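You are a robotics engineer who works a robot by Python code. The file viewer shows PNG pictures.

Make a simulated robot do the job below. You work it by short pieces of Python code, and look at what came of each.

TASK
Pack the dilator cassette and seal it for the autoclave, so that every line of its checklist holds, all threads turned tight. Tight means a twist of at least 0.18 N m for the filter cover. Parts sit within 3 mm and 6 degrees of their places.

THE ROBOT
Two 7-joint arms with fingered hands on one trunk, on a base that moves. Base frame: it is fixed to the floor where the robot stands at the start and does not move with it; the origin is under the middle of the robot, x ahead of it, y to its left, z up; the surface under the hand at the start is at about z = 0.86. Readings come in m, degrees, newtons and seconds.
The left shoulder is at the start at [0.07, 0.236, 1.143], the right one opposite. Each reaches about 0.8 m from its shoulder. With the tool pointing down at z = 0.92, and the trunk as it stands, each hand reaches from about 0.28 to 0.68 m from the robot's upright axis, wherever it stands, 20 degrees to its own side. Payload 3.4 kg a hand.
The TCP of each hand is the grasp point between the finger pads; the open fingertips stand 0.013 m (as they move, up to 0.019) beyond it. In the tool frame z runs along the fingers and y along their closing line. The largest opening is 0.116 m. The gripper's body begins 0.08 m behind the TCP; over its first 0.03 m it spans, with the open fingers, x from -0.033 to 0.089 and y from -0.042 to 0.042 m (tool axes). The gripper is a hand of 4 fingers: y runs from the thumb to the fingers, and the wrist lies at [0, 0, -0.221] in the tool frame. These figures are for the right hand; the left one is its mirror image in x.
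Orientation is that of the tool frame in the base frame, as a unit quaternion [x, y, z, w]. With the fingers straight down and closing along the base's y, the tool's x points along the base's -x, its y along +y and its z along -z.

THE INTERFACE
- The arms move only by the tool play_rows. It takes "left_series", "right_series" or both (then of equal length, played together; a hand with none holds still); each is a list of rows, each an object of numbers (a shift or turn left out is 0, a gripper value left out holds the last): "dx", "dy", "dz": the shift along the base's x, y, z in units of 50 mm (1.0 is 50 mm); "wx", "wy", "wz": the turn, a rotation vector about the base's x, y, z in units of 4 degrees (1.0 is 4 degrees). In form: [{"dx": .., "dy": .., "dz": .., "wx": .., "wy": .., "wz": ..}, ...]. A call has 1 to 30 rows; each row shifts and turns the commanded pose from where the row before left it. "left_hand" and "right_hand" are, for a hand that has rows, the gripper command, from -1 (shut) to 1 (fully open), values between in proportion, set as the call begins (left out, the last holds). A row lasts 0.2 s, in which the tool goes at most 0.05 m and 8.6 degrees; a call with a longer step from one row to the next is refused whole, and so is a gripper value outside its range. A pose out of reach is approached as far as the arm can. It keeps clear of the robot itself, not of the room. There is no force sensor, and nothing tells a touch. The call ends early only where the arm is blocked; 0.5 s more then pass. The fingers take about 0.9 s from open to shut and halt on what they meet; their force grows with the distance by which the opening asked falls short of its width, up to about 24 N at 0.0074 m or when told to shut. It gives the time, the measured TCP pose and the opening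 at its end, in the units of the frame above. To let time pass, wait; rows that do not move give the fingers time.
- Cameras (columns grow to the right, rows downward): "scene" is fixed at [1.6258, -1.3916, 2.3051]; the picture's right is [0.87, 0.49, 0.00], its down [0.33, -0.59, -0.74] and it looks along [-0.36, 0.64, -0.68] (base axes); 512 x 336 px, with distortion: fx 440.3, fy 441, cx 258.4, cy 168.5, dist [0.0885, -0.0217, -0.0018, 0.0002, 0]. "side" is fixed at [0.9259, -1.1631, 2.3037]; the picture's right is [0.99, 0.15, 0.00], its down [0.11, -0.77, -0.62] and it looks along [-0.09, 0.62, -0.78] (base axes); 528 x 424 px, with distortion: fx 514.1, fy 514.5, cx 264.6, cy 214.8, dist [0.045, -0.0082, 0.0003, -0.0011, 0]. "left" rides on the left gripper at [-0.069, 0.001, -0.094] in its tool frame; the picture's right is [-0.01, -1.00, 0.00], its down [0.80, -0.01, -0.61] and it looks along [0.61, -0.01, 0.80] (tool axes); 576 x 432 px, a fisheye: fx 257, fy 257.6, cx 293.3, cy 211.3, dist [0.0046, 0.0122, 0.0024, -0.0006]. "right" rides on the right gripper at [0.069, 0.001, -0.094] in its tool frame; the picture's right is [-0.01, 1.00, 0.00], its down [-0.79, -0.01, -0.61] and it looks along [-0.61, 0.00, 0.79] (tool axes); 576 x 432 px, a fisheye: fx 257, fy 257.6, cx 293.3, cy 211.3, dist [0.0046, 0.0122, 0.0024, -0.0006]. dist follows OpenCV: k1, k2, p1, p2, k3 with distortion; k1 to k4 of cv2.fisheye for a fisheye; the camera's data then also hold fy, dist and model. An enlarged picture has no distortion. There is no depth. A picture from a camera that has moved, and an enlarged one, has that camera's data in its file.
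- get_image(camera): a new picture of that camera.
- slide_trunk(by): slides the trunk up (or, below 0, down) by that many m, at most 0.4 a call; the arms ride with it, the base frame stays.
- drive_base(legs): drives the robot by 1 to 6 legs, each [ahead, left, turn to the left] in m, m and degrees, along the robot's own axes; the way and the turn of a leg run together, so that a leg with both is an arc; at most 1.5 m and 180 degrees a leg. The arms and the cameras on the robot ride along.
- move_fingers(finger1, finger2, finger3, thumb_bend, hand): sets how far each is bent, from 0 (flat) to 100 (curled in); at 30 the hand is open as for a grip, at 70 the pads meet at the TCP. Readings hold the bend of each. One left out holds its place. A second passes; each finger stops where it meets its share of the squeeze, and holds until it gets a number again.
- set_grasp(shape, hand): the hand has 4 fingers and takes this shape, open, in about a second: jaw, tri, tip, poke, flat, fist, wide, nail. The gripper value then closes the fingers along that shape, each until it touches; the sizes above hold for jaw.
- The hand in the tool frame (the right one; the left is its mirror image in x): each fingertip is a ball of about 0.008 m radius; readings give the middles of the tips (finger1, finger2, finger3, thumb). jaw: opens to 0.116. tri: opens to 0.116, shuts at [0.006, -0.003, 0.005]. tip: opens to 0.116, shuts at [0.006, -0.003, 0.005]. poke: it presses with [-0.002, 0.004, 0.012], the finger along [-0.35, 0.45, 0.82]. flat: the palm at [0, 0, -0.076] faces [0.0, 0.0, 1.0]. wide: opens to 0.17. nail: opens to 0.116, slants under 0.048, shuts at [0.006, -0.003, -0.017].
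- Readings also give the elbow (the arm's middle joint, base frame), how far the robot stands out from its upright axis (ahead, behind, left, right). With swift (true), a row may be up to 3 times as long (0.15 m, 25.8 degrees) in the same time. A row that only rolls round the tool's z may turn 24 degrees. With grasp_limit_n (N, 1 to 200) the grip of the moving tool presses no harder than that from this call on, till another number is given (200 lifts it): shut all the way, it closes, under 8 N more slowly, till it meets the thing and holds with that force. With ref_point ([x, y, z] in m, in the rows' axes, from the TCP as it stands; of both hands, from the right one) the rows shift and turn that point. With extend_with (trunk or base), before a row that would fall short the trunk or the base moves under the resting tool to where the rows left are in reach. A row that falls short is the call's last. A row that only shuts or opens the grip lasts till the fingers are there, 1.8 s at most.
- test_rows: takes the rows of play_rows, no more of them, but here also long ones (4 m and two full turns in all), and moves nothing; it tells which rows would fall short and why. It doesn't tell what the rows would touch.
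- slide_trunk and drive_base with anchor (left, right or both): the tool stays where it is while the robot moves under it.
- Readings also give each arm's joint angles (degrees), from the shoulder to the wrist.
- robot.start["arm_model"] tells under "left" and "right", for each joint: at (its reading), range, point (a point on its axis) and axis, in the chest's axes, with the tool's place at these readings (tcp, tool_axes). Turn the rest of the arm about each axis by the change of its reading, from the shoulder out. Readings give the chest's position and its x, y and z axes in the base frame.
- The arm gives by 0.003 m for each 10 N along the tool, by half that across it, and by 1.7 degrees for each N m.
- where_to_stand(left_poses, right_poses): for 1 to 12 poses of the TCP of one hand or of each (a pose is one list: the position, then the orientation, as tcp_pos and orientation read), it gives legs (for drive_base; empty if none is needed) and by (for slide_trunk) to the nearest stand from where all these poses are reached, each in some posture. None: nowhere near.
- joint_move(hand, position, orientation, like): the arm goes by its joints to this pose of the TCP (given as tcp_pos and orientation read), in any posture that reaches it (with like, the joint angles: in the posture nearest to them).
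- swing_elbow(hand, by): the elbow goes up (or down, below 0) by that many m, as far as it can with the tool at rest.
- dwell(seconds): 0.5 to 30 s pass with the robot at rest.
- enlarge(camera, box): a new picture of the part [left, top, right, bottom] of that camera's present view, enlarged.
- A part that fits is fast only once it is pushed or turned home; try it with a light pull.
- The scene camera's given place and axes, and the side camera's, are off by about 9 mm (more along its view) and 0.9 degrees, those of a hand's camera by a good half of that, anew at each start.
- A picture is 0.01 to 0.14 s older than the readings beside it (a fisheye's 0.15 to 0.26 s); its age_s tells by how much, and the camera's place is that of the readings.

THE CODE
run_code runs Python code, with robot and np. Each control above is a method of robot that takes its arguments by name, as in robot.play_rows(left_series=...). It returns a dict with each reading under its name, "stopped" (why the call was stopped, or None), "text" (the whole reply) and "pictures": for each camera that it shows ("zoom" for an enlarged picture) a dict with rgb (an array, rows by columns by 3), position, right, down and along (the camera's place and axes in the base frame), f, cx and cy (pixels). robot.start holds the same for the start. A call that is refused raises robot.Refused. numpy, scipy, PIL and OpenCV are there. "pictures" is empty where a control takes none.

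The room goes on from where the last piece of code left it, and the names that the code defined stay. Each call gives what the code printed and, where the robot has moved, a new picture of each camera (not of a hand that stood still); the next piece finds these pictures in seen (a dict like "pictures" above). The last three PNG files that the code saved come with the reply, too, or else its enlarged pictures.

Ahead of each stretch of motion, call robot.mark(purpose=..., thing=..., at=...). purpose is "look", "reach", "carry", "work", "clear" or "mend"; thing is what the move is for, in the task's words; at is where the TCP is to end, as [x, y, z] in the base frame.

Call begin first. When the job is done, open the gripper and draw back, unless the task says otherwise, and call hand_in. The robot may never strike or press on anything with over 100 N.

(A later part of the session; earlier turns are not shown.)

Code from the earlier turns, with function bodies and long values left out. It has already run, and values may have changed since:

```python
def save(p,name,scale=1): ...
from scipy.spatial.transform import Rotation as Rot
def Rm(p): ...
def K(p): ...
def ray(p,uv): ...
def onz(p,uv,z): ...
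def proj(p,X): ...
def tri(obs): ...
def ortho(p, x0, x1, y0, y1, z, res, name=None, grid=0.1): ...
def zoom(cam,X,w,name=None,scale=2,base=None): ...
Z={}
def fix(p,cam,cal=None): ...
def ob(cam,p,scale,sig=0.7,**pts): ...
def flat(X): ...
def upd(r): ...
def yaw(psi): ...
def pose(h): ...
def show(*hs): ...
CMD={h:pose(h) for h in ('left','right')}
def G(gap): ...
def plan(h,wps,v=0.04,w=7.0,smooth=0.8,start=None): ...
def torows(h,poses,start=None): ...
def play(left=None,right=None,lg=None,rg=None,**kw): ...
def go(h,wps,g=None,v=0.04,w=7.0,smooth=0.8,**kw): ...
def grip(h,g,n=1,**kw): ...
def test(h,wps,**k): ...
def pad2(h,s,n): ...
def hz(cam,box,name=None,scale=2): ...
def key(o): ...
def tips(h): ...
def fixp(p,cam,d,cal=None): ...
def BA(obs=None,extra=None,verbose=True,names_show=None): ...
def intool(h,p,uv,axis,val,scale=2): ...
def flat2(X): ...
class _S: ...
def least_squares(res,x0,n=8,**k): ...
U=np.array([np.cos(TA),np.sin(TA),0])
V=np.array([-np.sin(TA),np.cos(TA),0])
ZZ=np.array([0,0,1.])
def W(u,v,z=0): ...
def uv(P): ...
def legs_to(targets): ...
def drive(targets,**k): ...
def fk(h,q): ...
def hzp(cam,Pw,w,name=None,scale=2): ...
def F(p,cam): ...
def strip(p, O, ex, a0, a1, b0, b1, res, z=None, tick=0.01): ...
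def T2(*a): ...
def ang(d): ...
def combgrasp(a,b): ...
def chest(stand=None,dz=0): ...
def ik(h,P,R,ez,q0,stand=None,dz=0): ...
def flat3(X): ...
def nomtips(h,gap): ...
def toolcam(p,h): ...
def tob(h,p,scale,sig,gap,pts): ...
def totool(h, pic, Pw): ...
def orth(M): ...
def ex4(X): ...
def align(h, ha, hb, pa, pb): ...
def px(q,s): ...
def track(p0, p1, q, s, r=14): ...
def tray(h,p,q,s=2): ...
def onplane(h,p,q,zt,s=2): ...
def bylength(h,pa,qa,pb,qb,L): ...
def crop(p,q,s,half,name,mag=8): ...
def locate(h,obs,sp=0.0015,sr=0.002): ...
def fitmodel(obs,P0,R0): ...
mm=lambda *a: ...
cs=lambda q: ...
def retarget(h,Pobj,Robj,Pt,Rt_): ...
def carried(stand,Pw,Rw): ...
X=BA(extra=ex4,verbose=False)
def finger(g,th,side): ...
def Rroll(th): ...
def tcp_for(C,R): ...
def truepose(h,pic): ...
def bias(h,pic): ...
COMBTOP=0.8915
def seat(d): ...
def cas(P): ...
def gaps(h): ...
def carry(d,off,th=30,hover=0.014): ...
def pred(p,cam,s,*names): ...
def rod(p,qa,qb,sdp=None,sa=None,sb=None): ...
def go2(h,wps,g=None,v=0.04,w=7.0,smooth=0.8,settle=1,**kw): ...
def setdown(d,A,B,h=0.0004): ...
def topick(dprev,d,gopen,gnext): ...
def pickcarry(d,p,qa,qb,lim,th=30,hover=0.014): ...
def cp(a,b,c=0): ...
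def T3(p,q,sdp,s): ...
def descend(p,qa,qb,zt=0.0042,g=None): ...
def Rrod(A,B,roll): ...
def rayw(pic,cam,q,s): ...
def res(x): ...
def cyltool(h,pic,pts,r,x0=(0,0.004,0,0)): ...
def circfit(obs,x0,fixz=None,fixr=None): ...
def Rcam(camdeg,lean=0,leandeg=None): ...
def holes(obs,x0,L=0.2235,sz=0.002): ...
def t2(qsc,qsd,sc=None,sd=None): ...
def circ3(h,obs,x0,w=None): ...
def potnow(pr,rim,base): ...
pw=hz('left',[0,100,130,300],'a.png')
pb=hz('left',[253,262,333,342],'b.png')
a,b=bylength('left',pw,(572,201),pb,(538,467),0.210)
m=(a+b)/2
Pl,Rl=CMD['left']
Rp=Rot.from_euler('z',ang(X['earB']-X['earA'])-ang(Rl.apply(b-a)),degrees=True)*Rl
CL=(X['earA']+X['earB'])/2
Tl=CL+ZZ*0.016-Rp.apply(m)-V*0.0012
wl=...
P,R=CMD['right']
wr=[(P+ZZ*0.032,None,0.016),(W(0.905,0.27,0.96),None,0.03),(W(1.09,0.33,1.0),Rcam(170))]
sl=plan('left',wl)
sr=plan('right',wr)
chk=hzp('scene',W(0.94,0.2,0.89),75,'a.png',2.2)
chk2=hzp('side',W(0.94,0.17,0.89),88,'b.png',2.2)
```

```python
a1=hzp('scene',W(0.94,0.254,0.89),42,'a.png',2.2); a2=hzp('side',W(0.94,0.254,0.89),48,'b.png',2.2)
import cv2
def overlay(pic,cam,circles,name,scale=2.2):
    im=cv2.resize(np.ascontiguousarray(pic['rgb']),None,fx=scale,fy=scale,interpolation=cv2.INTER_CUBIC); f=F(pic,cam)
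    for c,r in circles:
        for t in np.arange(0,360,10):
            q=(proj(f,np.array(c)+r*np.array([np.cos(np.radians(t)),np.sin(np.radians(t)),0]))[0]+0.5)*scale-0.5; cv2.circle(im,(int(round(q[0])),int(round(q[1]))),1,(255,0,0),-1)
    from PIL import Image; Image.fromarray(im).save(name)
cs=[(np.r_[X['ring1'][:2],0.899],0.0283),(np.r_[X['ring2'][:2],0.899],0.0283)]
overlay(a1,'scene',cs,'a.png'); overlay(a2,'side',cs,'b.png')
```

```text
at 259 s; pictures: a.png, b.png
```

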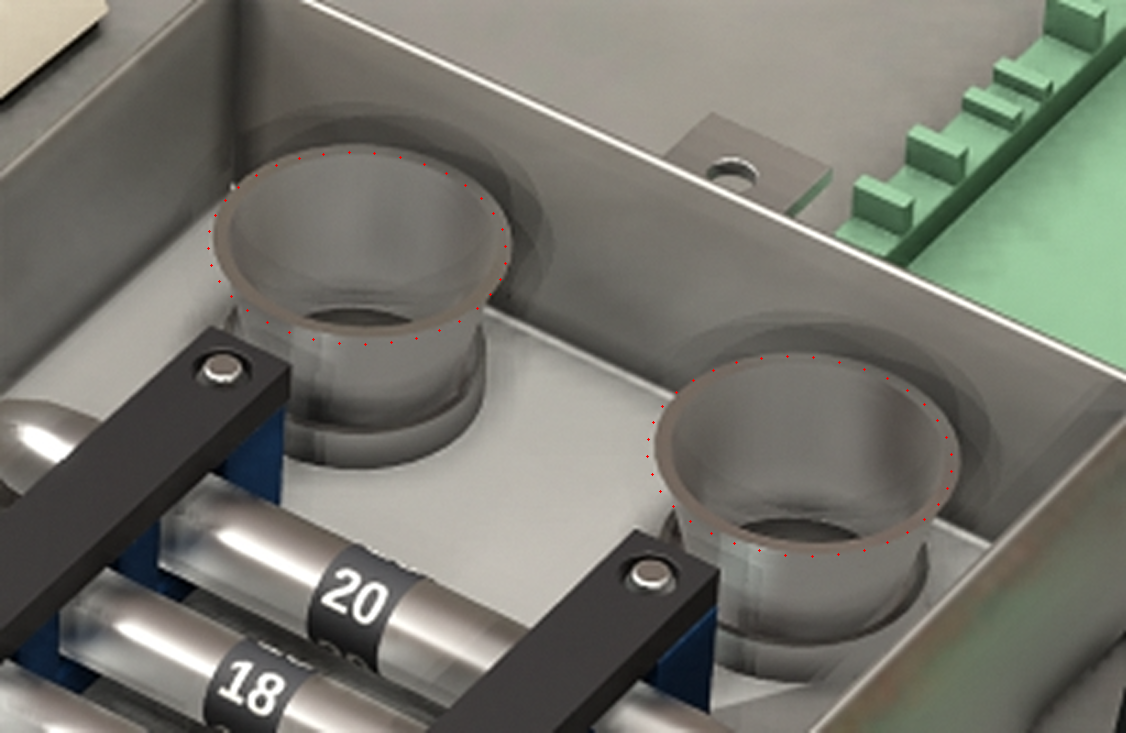

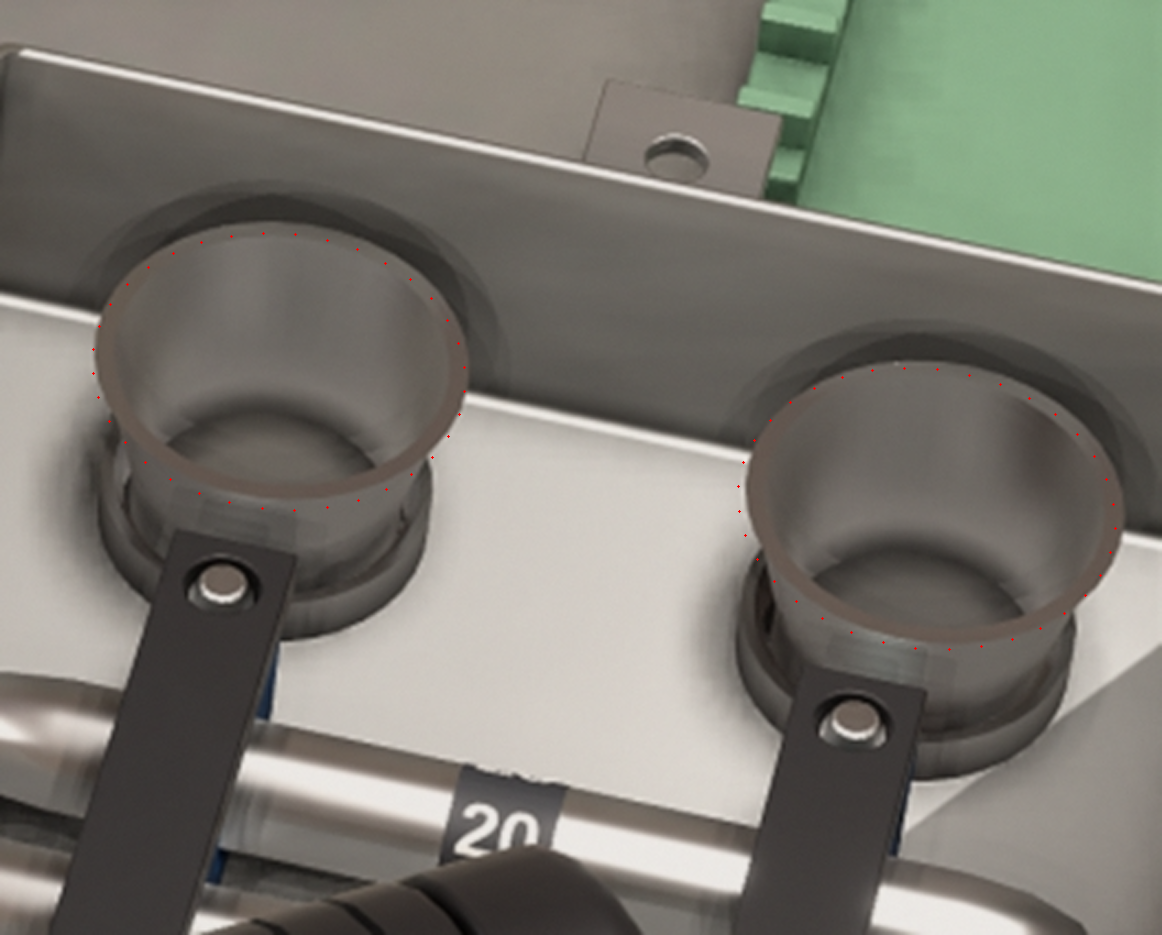

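```python
robot.mark(purpose='carry',thing='lid',at=[float(v_) for v_ in Tl-ZZ*0.016])
go2('left',[(W(0.955,-0.09,0.988),Rp),(Tl+ZZ*0.03-V*0.01,None),(Tl,None,0.015)],settle=2); gaps('left')
pr=hz('right',[140,0,300,120],'a.png'); sc=hzp('scene',W(0.94,0.13,0.92),120,'b.png',2.2); sdp=hzp('side',W(0.94,0.13,0.92),130,'c.png',2.2)
```

```text
left at [ 0.9484 -0.001   0.9551] err mm [-0.7 -0.5  0.2] deg [-0.16  0.01  0.06] gap 0.0121
gaps 6.9 6.6 mid 0.3 0.4 z [3.7 4.  3.9 3.2] [68.0, 68.0, 68.0, 66.0]
at 263 s; pictures: scene, left, side, a.png, b.png, c.png
```

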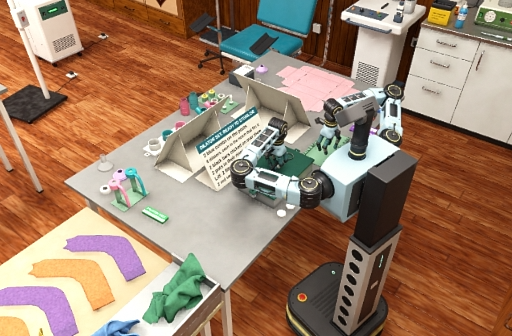

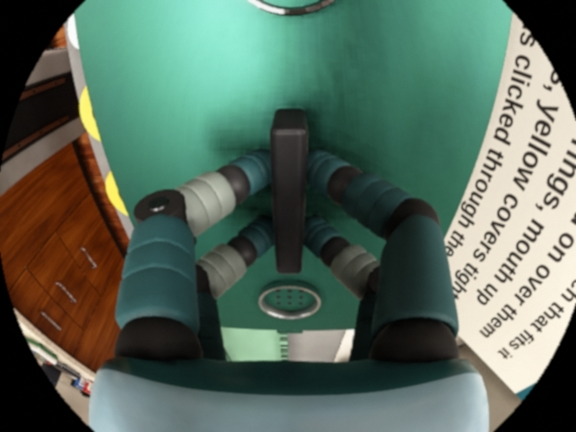

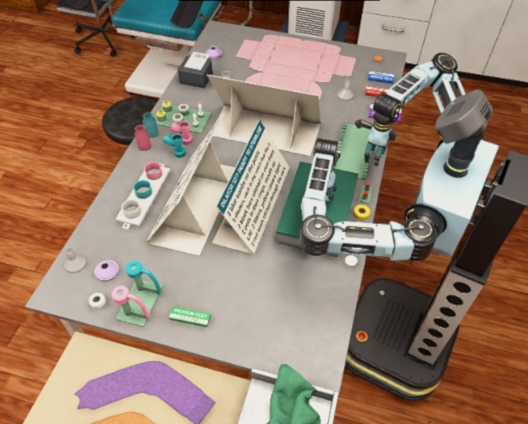

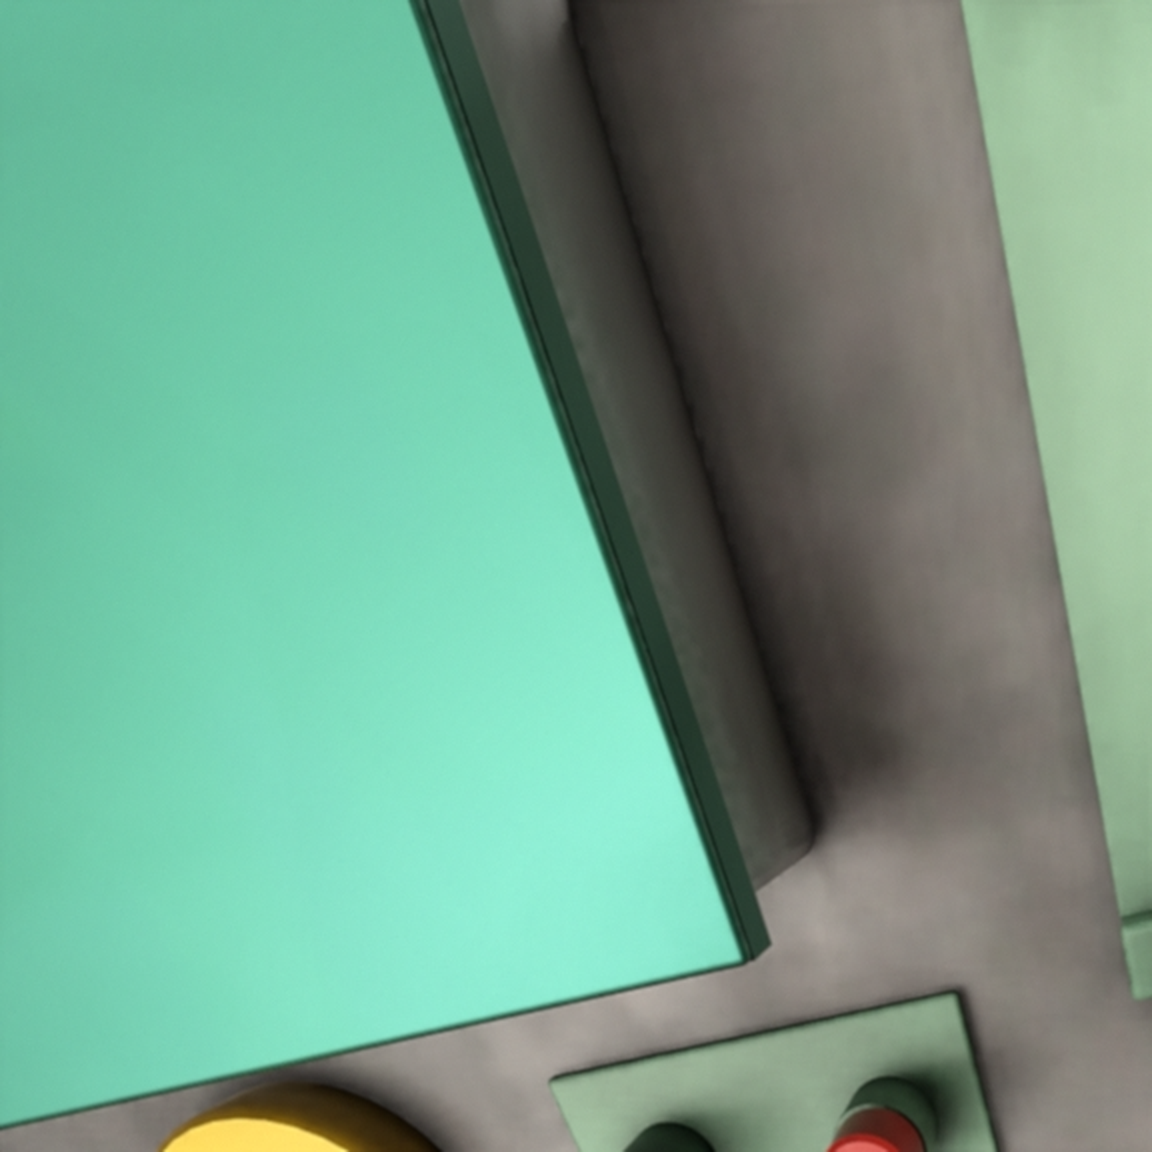

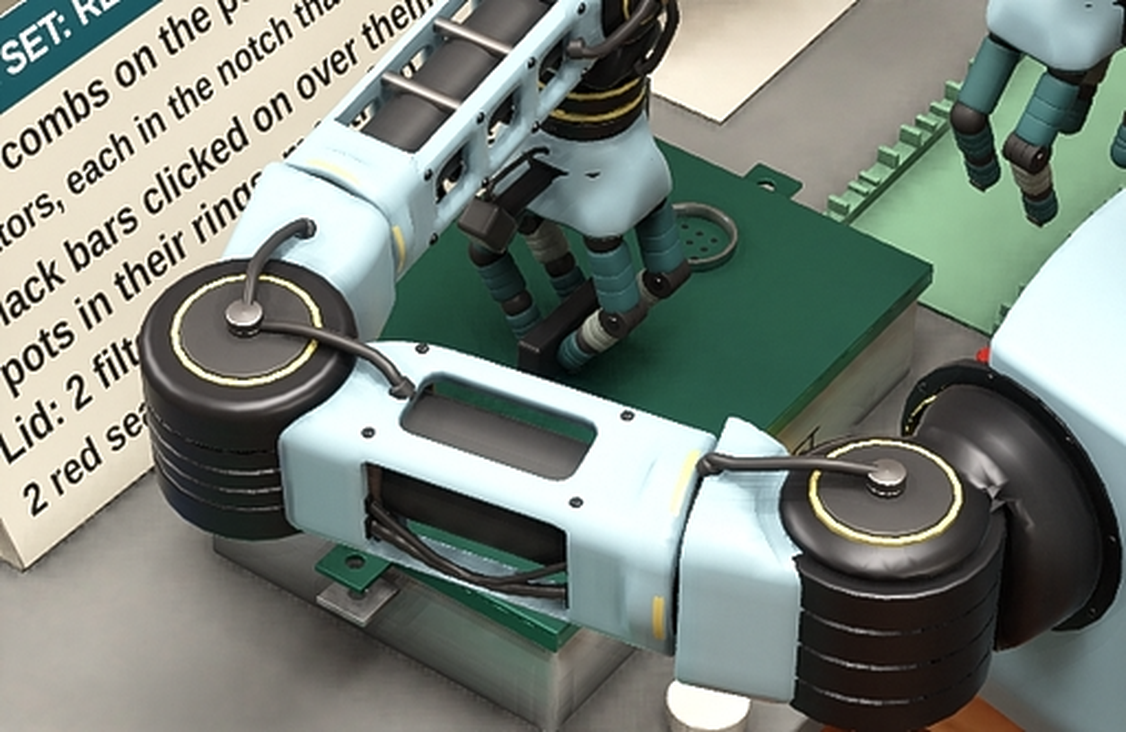

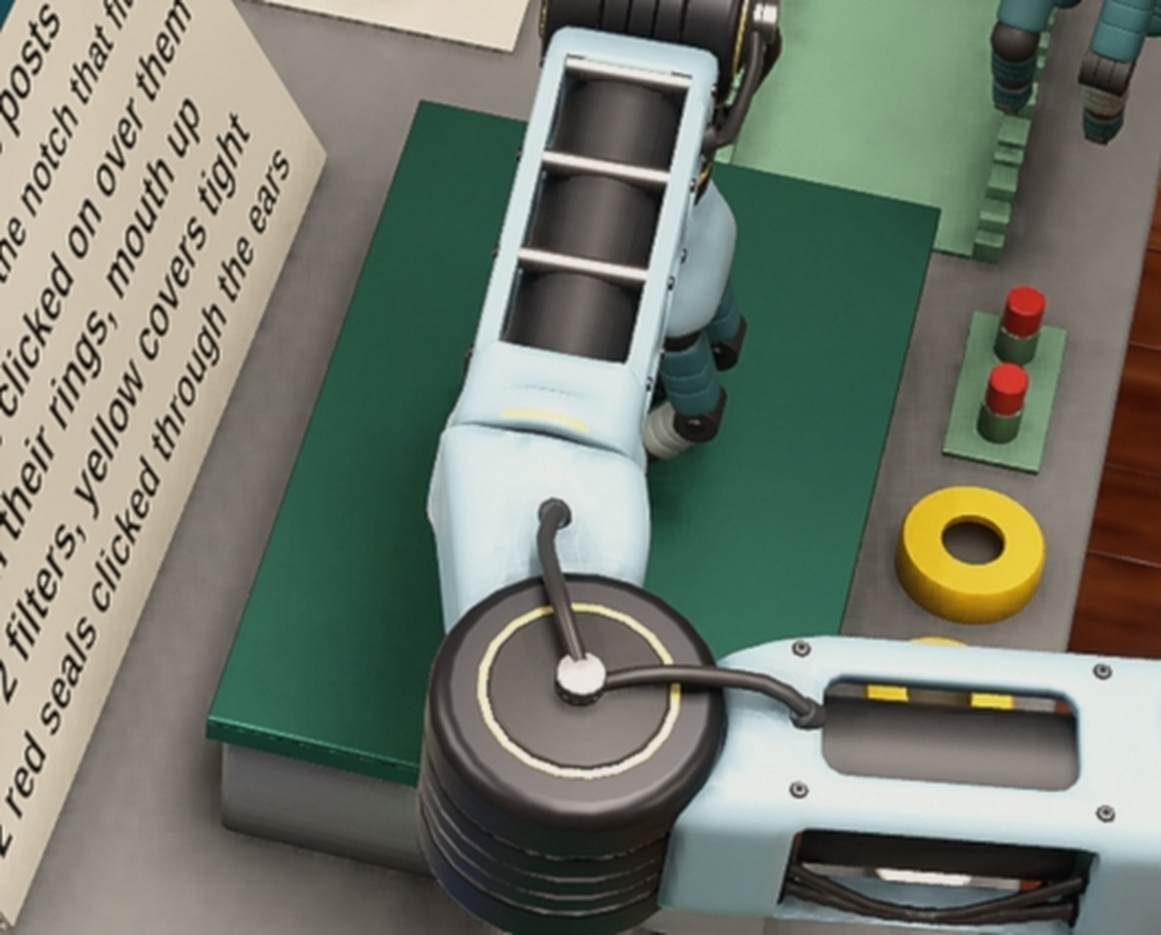

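```python
e1=hzp('scene',X['earA']+ZZ*0.01,36,'a.png',2.2); e2=hzp('scene',W(0.99,0.30,0.93),45,'b.png',2.2); e3=hz('right',[60,0,360,60],'c.png')
```

```text
at 263 s; pictures: a.png, b.png, c.png
```

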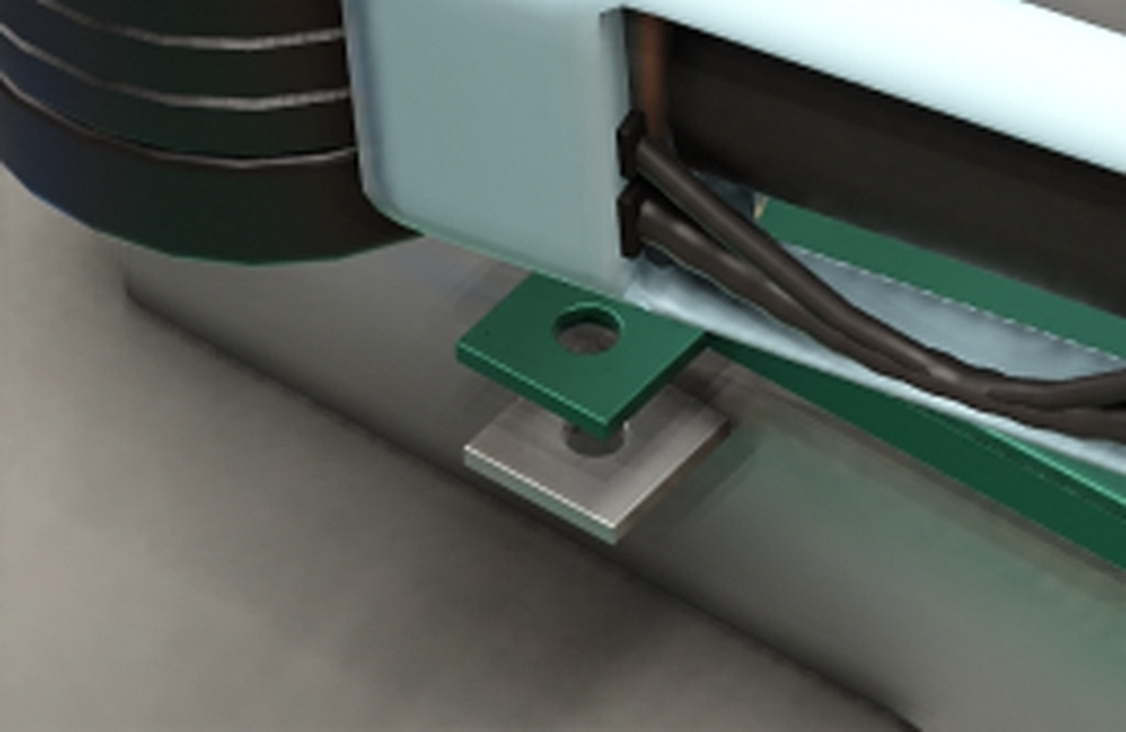

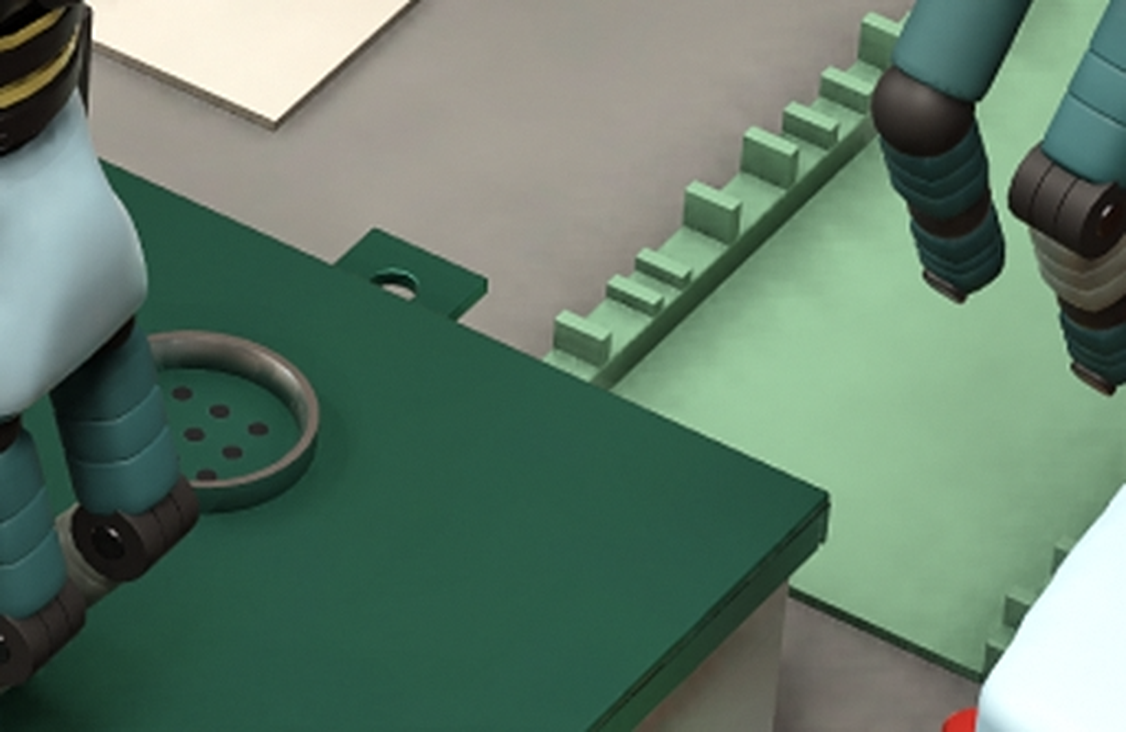

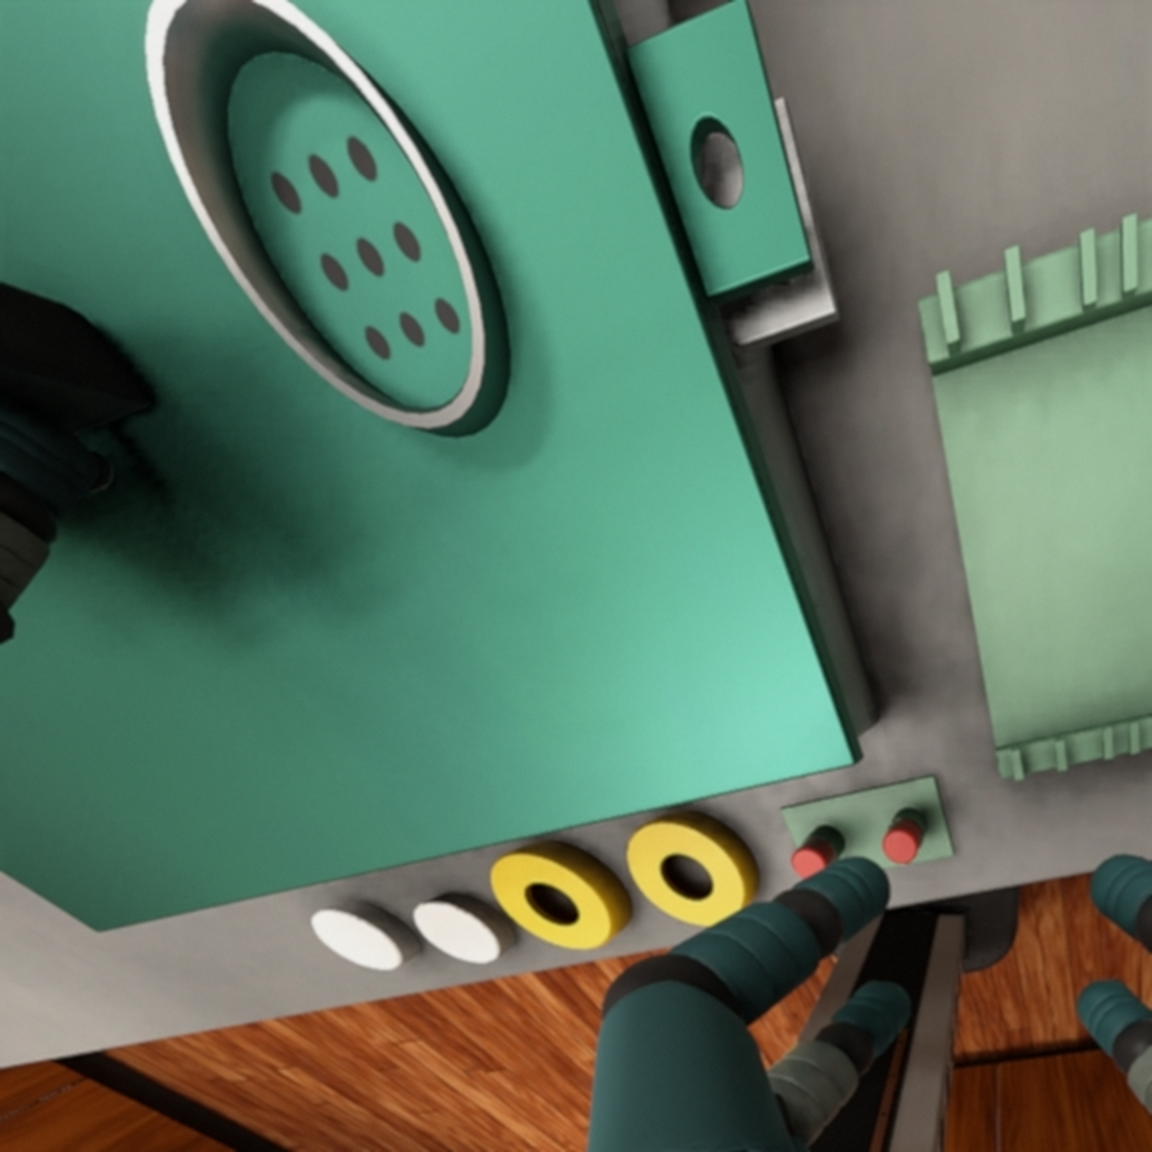

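```python
import inspect
print(uv(X['earA']),uv(X['earB']))
print([n for n in ['sdp','e1','e2','e3','pr'] if n in globals()])
save(e1,'a.png',2.2); save(e2,'b.png',2.2); save(e3,'c.png',2)
for nm,pic,cam,s,q,z in [('earA lid',e1,'scene',2.2,(588,329),0.9269),('earB lid',e2,'scene',2.2,(394,284),0.9269),('cpp',e2,'scene',2.2,(829,494),0.936),('earB r',e3,'right',2,(717,163),0.9269),('portB r',e3,'right',2,(370,257),0.936),('cpp r',e3,'right',2,(853,763),0.936),('cpm r',e3,'right',2,(100,931),0.936),('cmm sd',sdp,'side',2.2,(207,718),0.936),('cmp sd',sdp,'side',2.2,(420,100),0.936),('cpp sd',sdp,'side',2.2,(940,209),0.936)]:
    print(nm,uv(onz(F(pic,cam),px(q,s),z)).round(4))
```

```text
[ 0.9413 -0.0499  0.9071] [0.9403 0.3061 0.9071]
['sdp', 'e1', 'e2', 'e3', 'pr']
earA lid [ 0.94   -0.0492  0.9269]
earB lid [0.9406 0.3052 0.9269]
cpp [1.0501 0.2929 0.936 ]
earB r [0.9402 0.305  0.9269]
portB r [0.9402 0.2323 0.936 ]
cpp r [1.0475 0.2939 0.936 ]
cpm r [ 1.0484 -0.0358  0.936 ]
cmm sd [ 0.8313 -0.0383  0.936 ]
cmp sd [0.8314 0.2928 0.936 ]
cpp sd [1.0485 0.2928 0.936 ]
at 263 s; pictures: a.png, b.png, c.png
```

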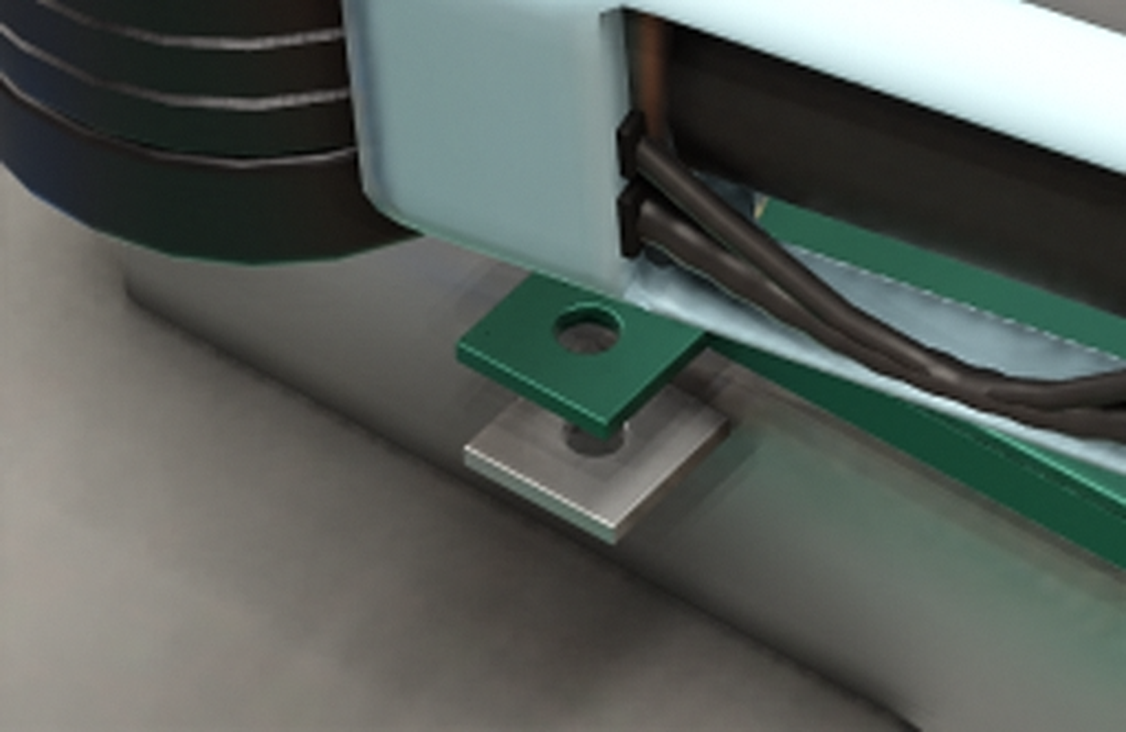

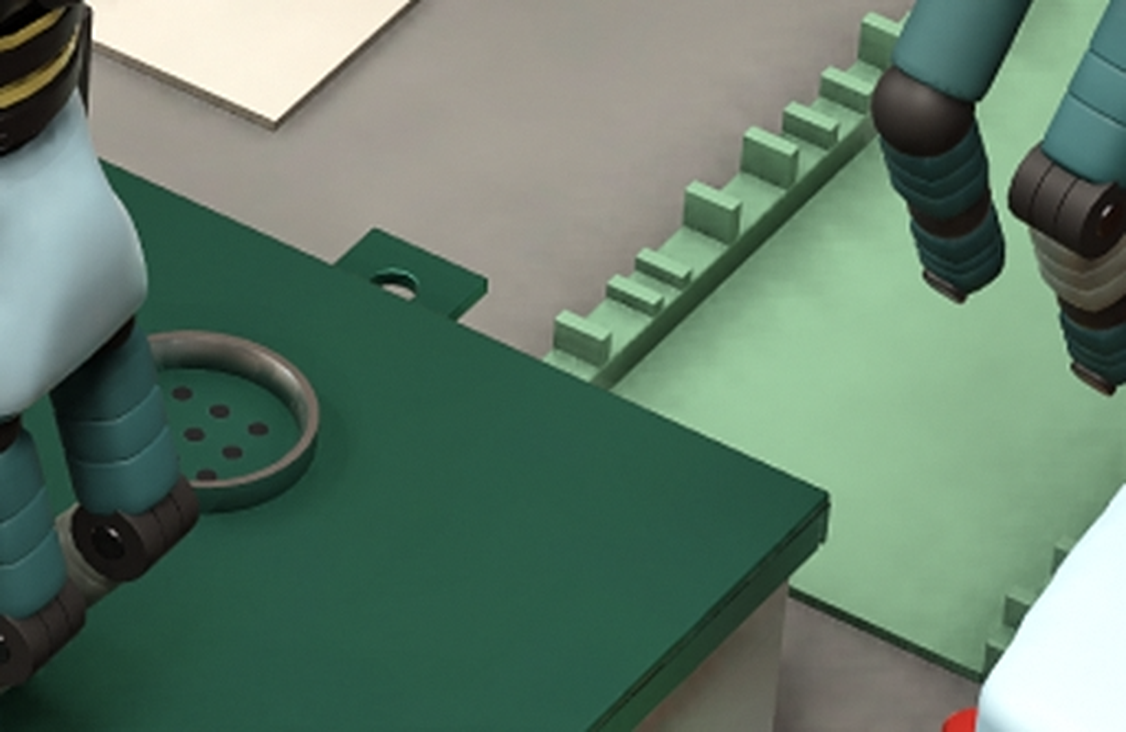

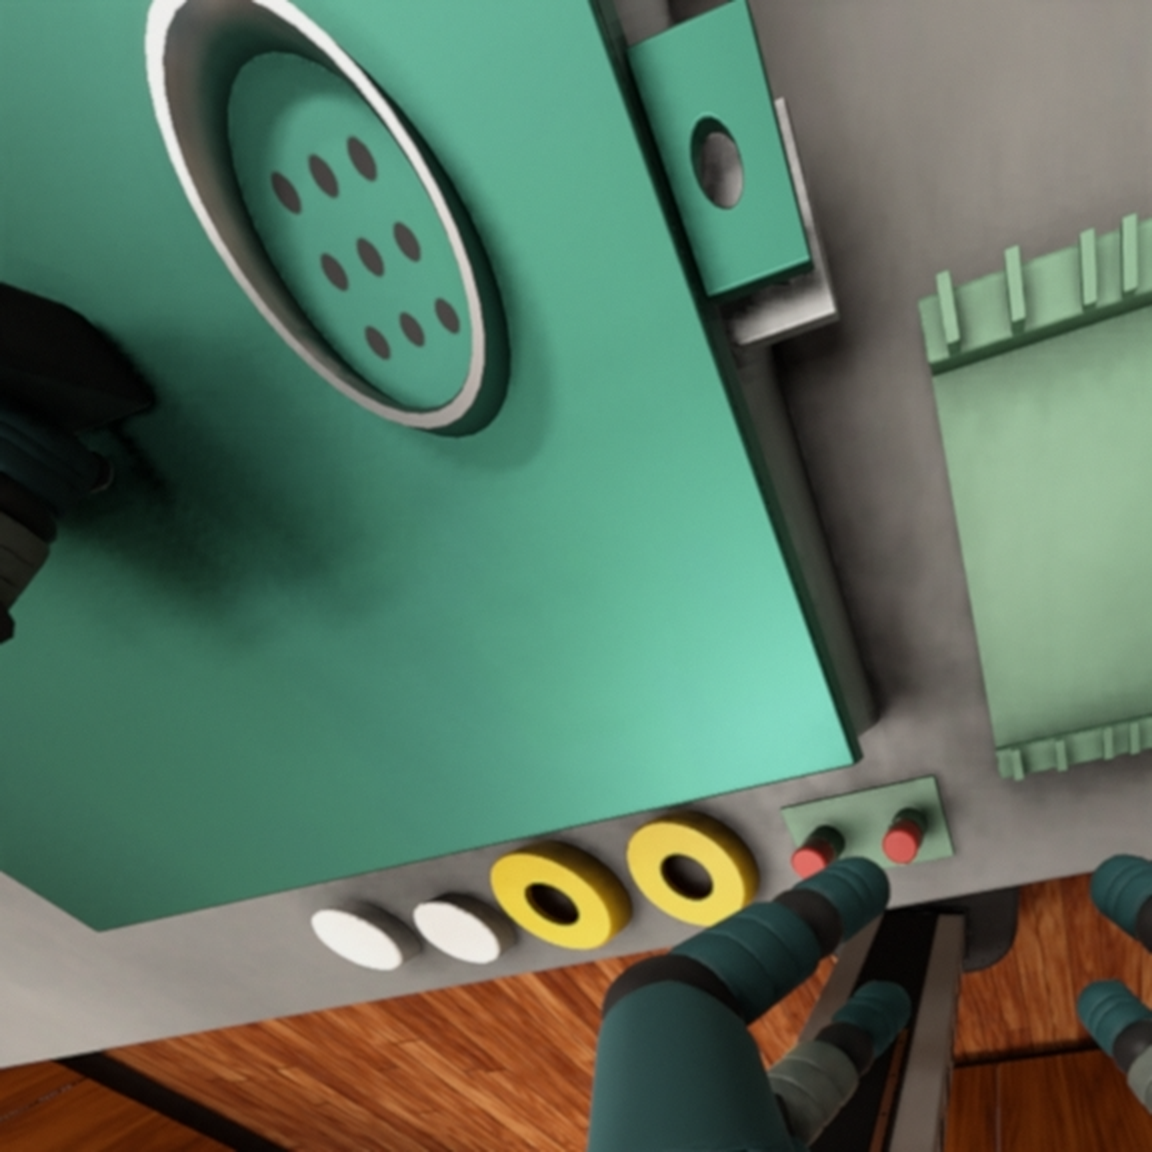

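```python
p,R=CMD['left']; print(uv(p))
R2=Rot.from_euler('z',0.2,degrees=True)*R
p1=p+U*0.0006
robot.mark(purpose='carry',thing='lid',at=list(p1-ZZ*0.019))
go2('left',[(p1-ZZ*0.005,R2,0.004),(p1-ZZ*0.019,R2,0.004)],settle=3,smooth=0.5)
gaps('left')
e1=hzp('scene',X['earA']+ZZ*0.01,60,'a.png',2.2)
e2=hzp('scene',W(1.0,0.29,0.915),80,'b.png',2.2)
e3=hz('right',[60,0,330,270],'c.png')
```

```text
[0.9404 0.1283 0.9549]
  left at [ 0.9509 -0.0017  0.9401] err mm [ 1.2 -1.1  4.2] deg [-0.01 -0.16 -0.14] gap 0.0123
gaps 6.9 7.1 mid 0.3 0.7 z [3.7 3.4 3.9 3.2] [68.0, 68.0, 68.0, 66.0]
at 265 s; pictures: scene, left, side, a.png, b.png, c.png
```

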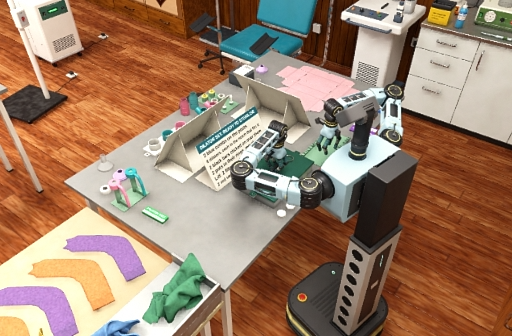

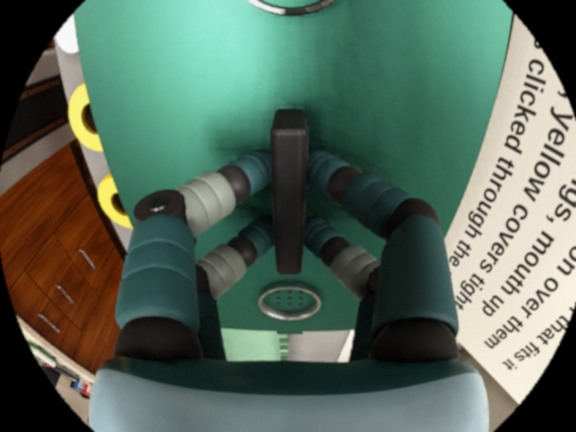

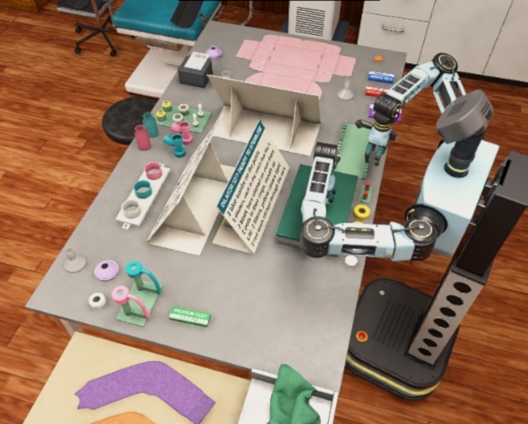

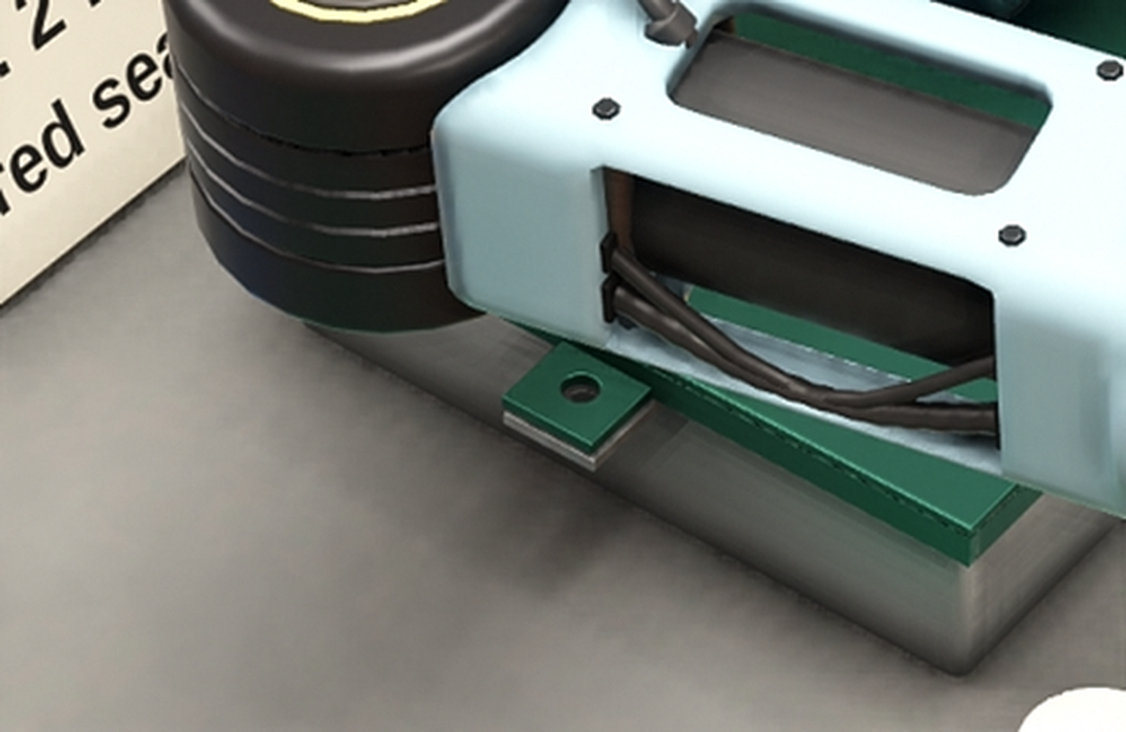

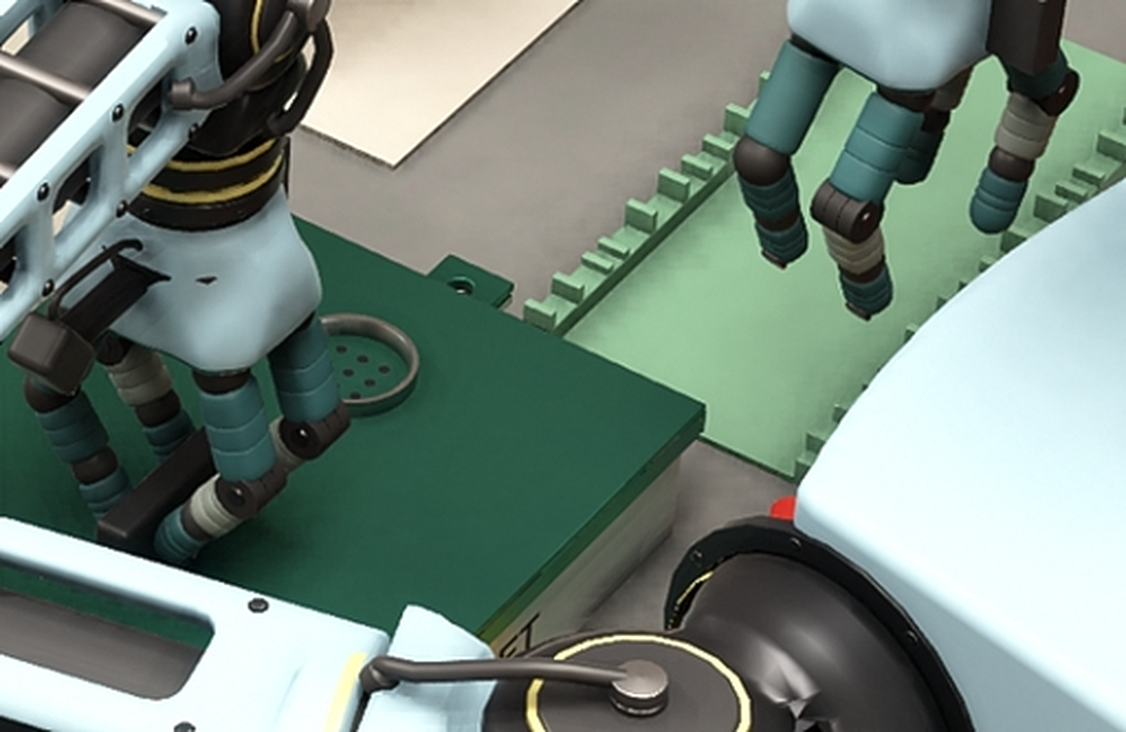

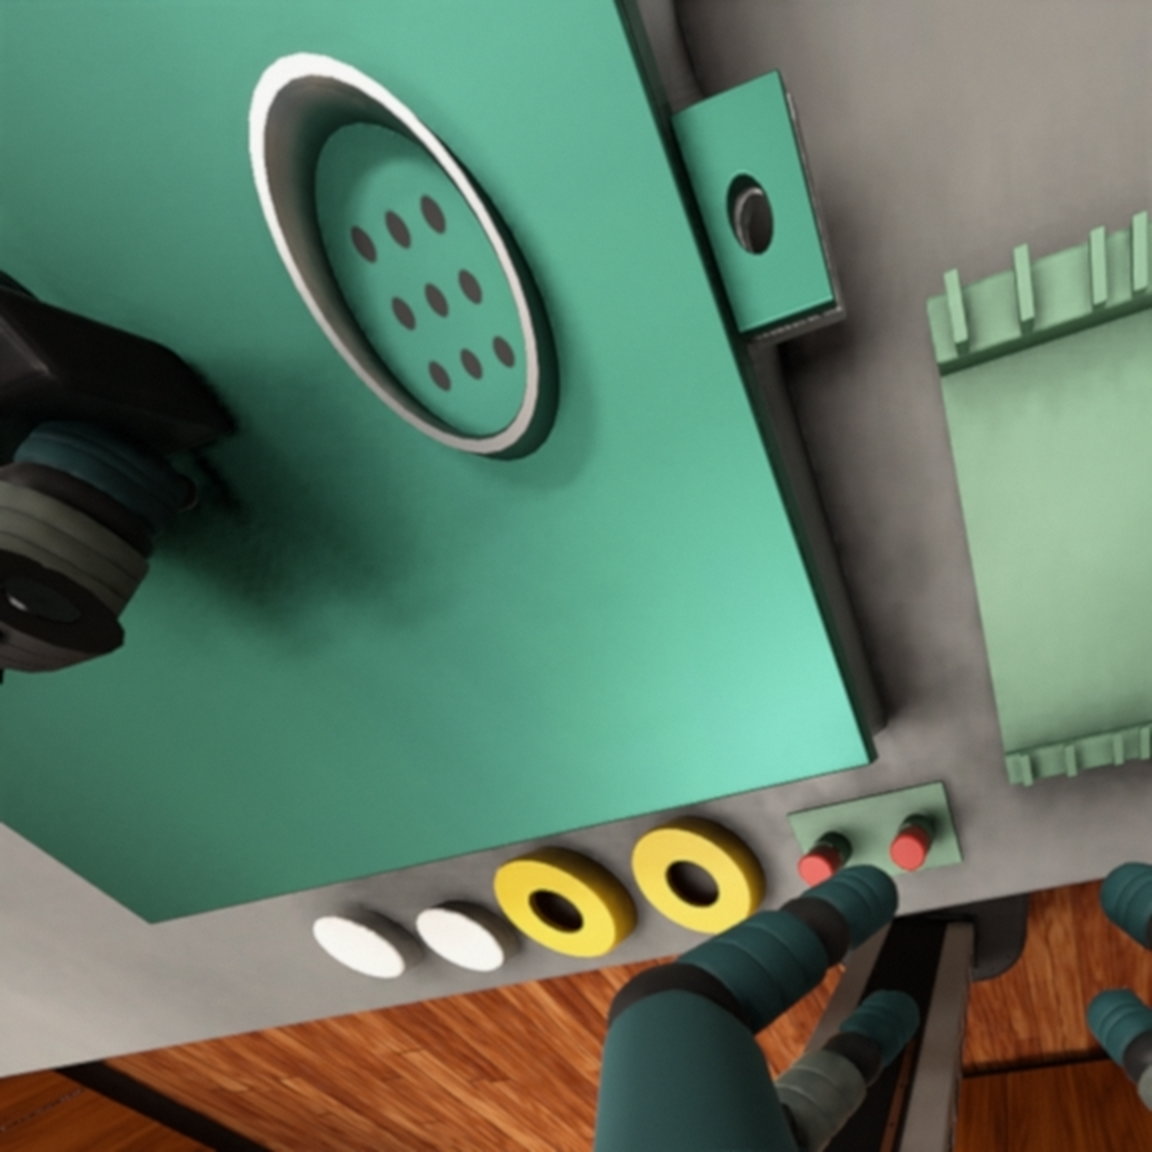

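```python
Z['portB_r']=e3
a=hzp('scene',X['earA'],24,'a.png',2.2)
b=hzp('right',X['earB'],90,'b.png',2)
c=hz('right',[110,5,220,115],'c.png')
```

```text
at 265 s; pictures: a.png, b.png, c.png
```

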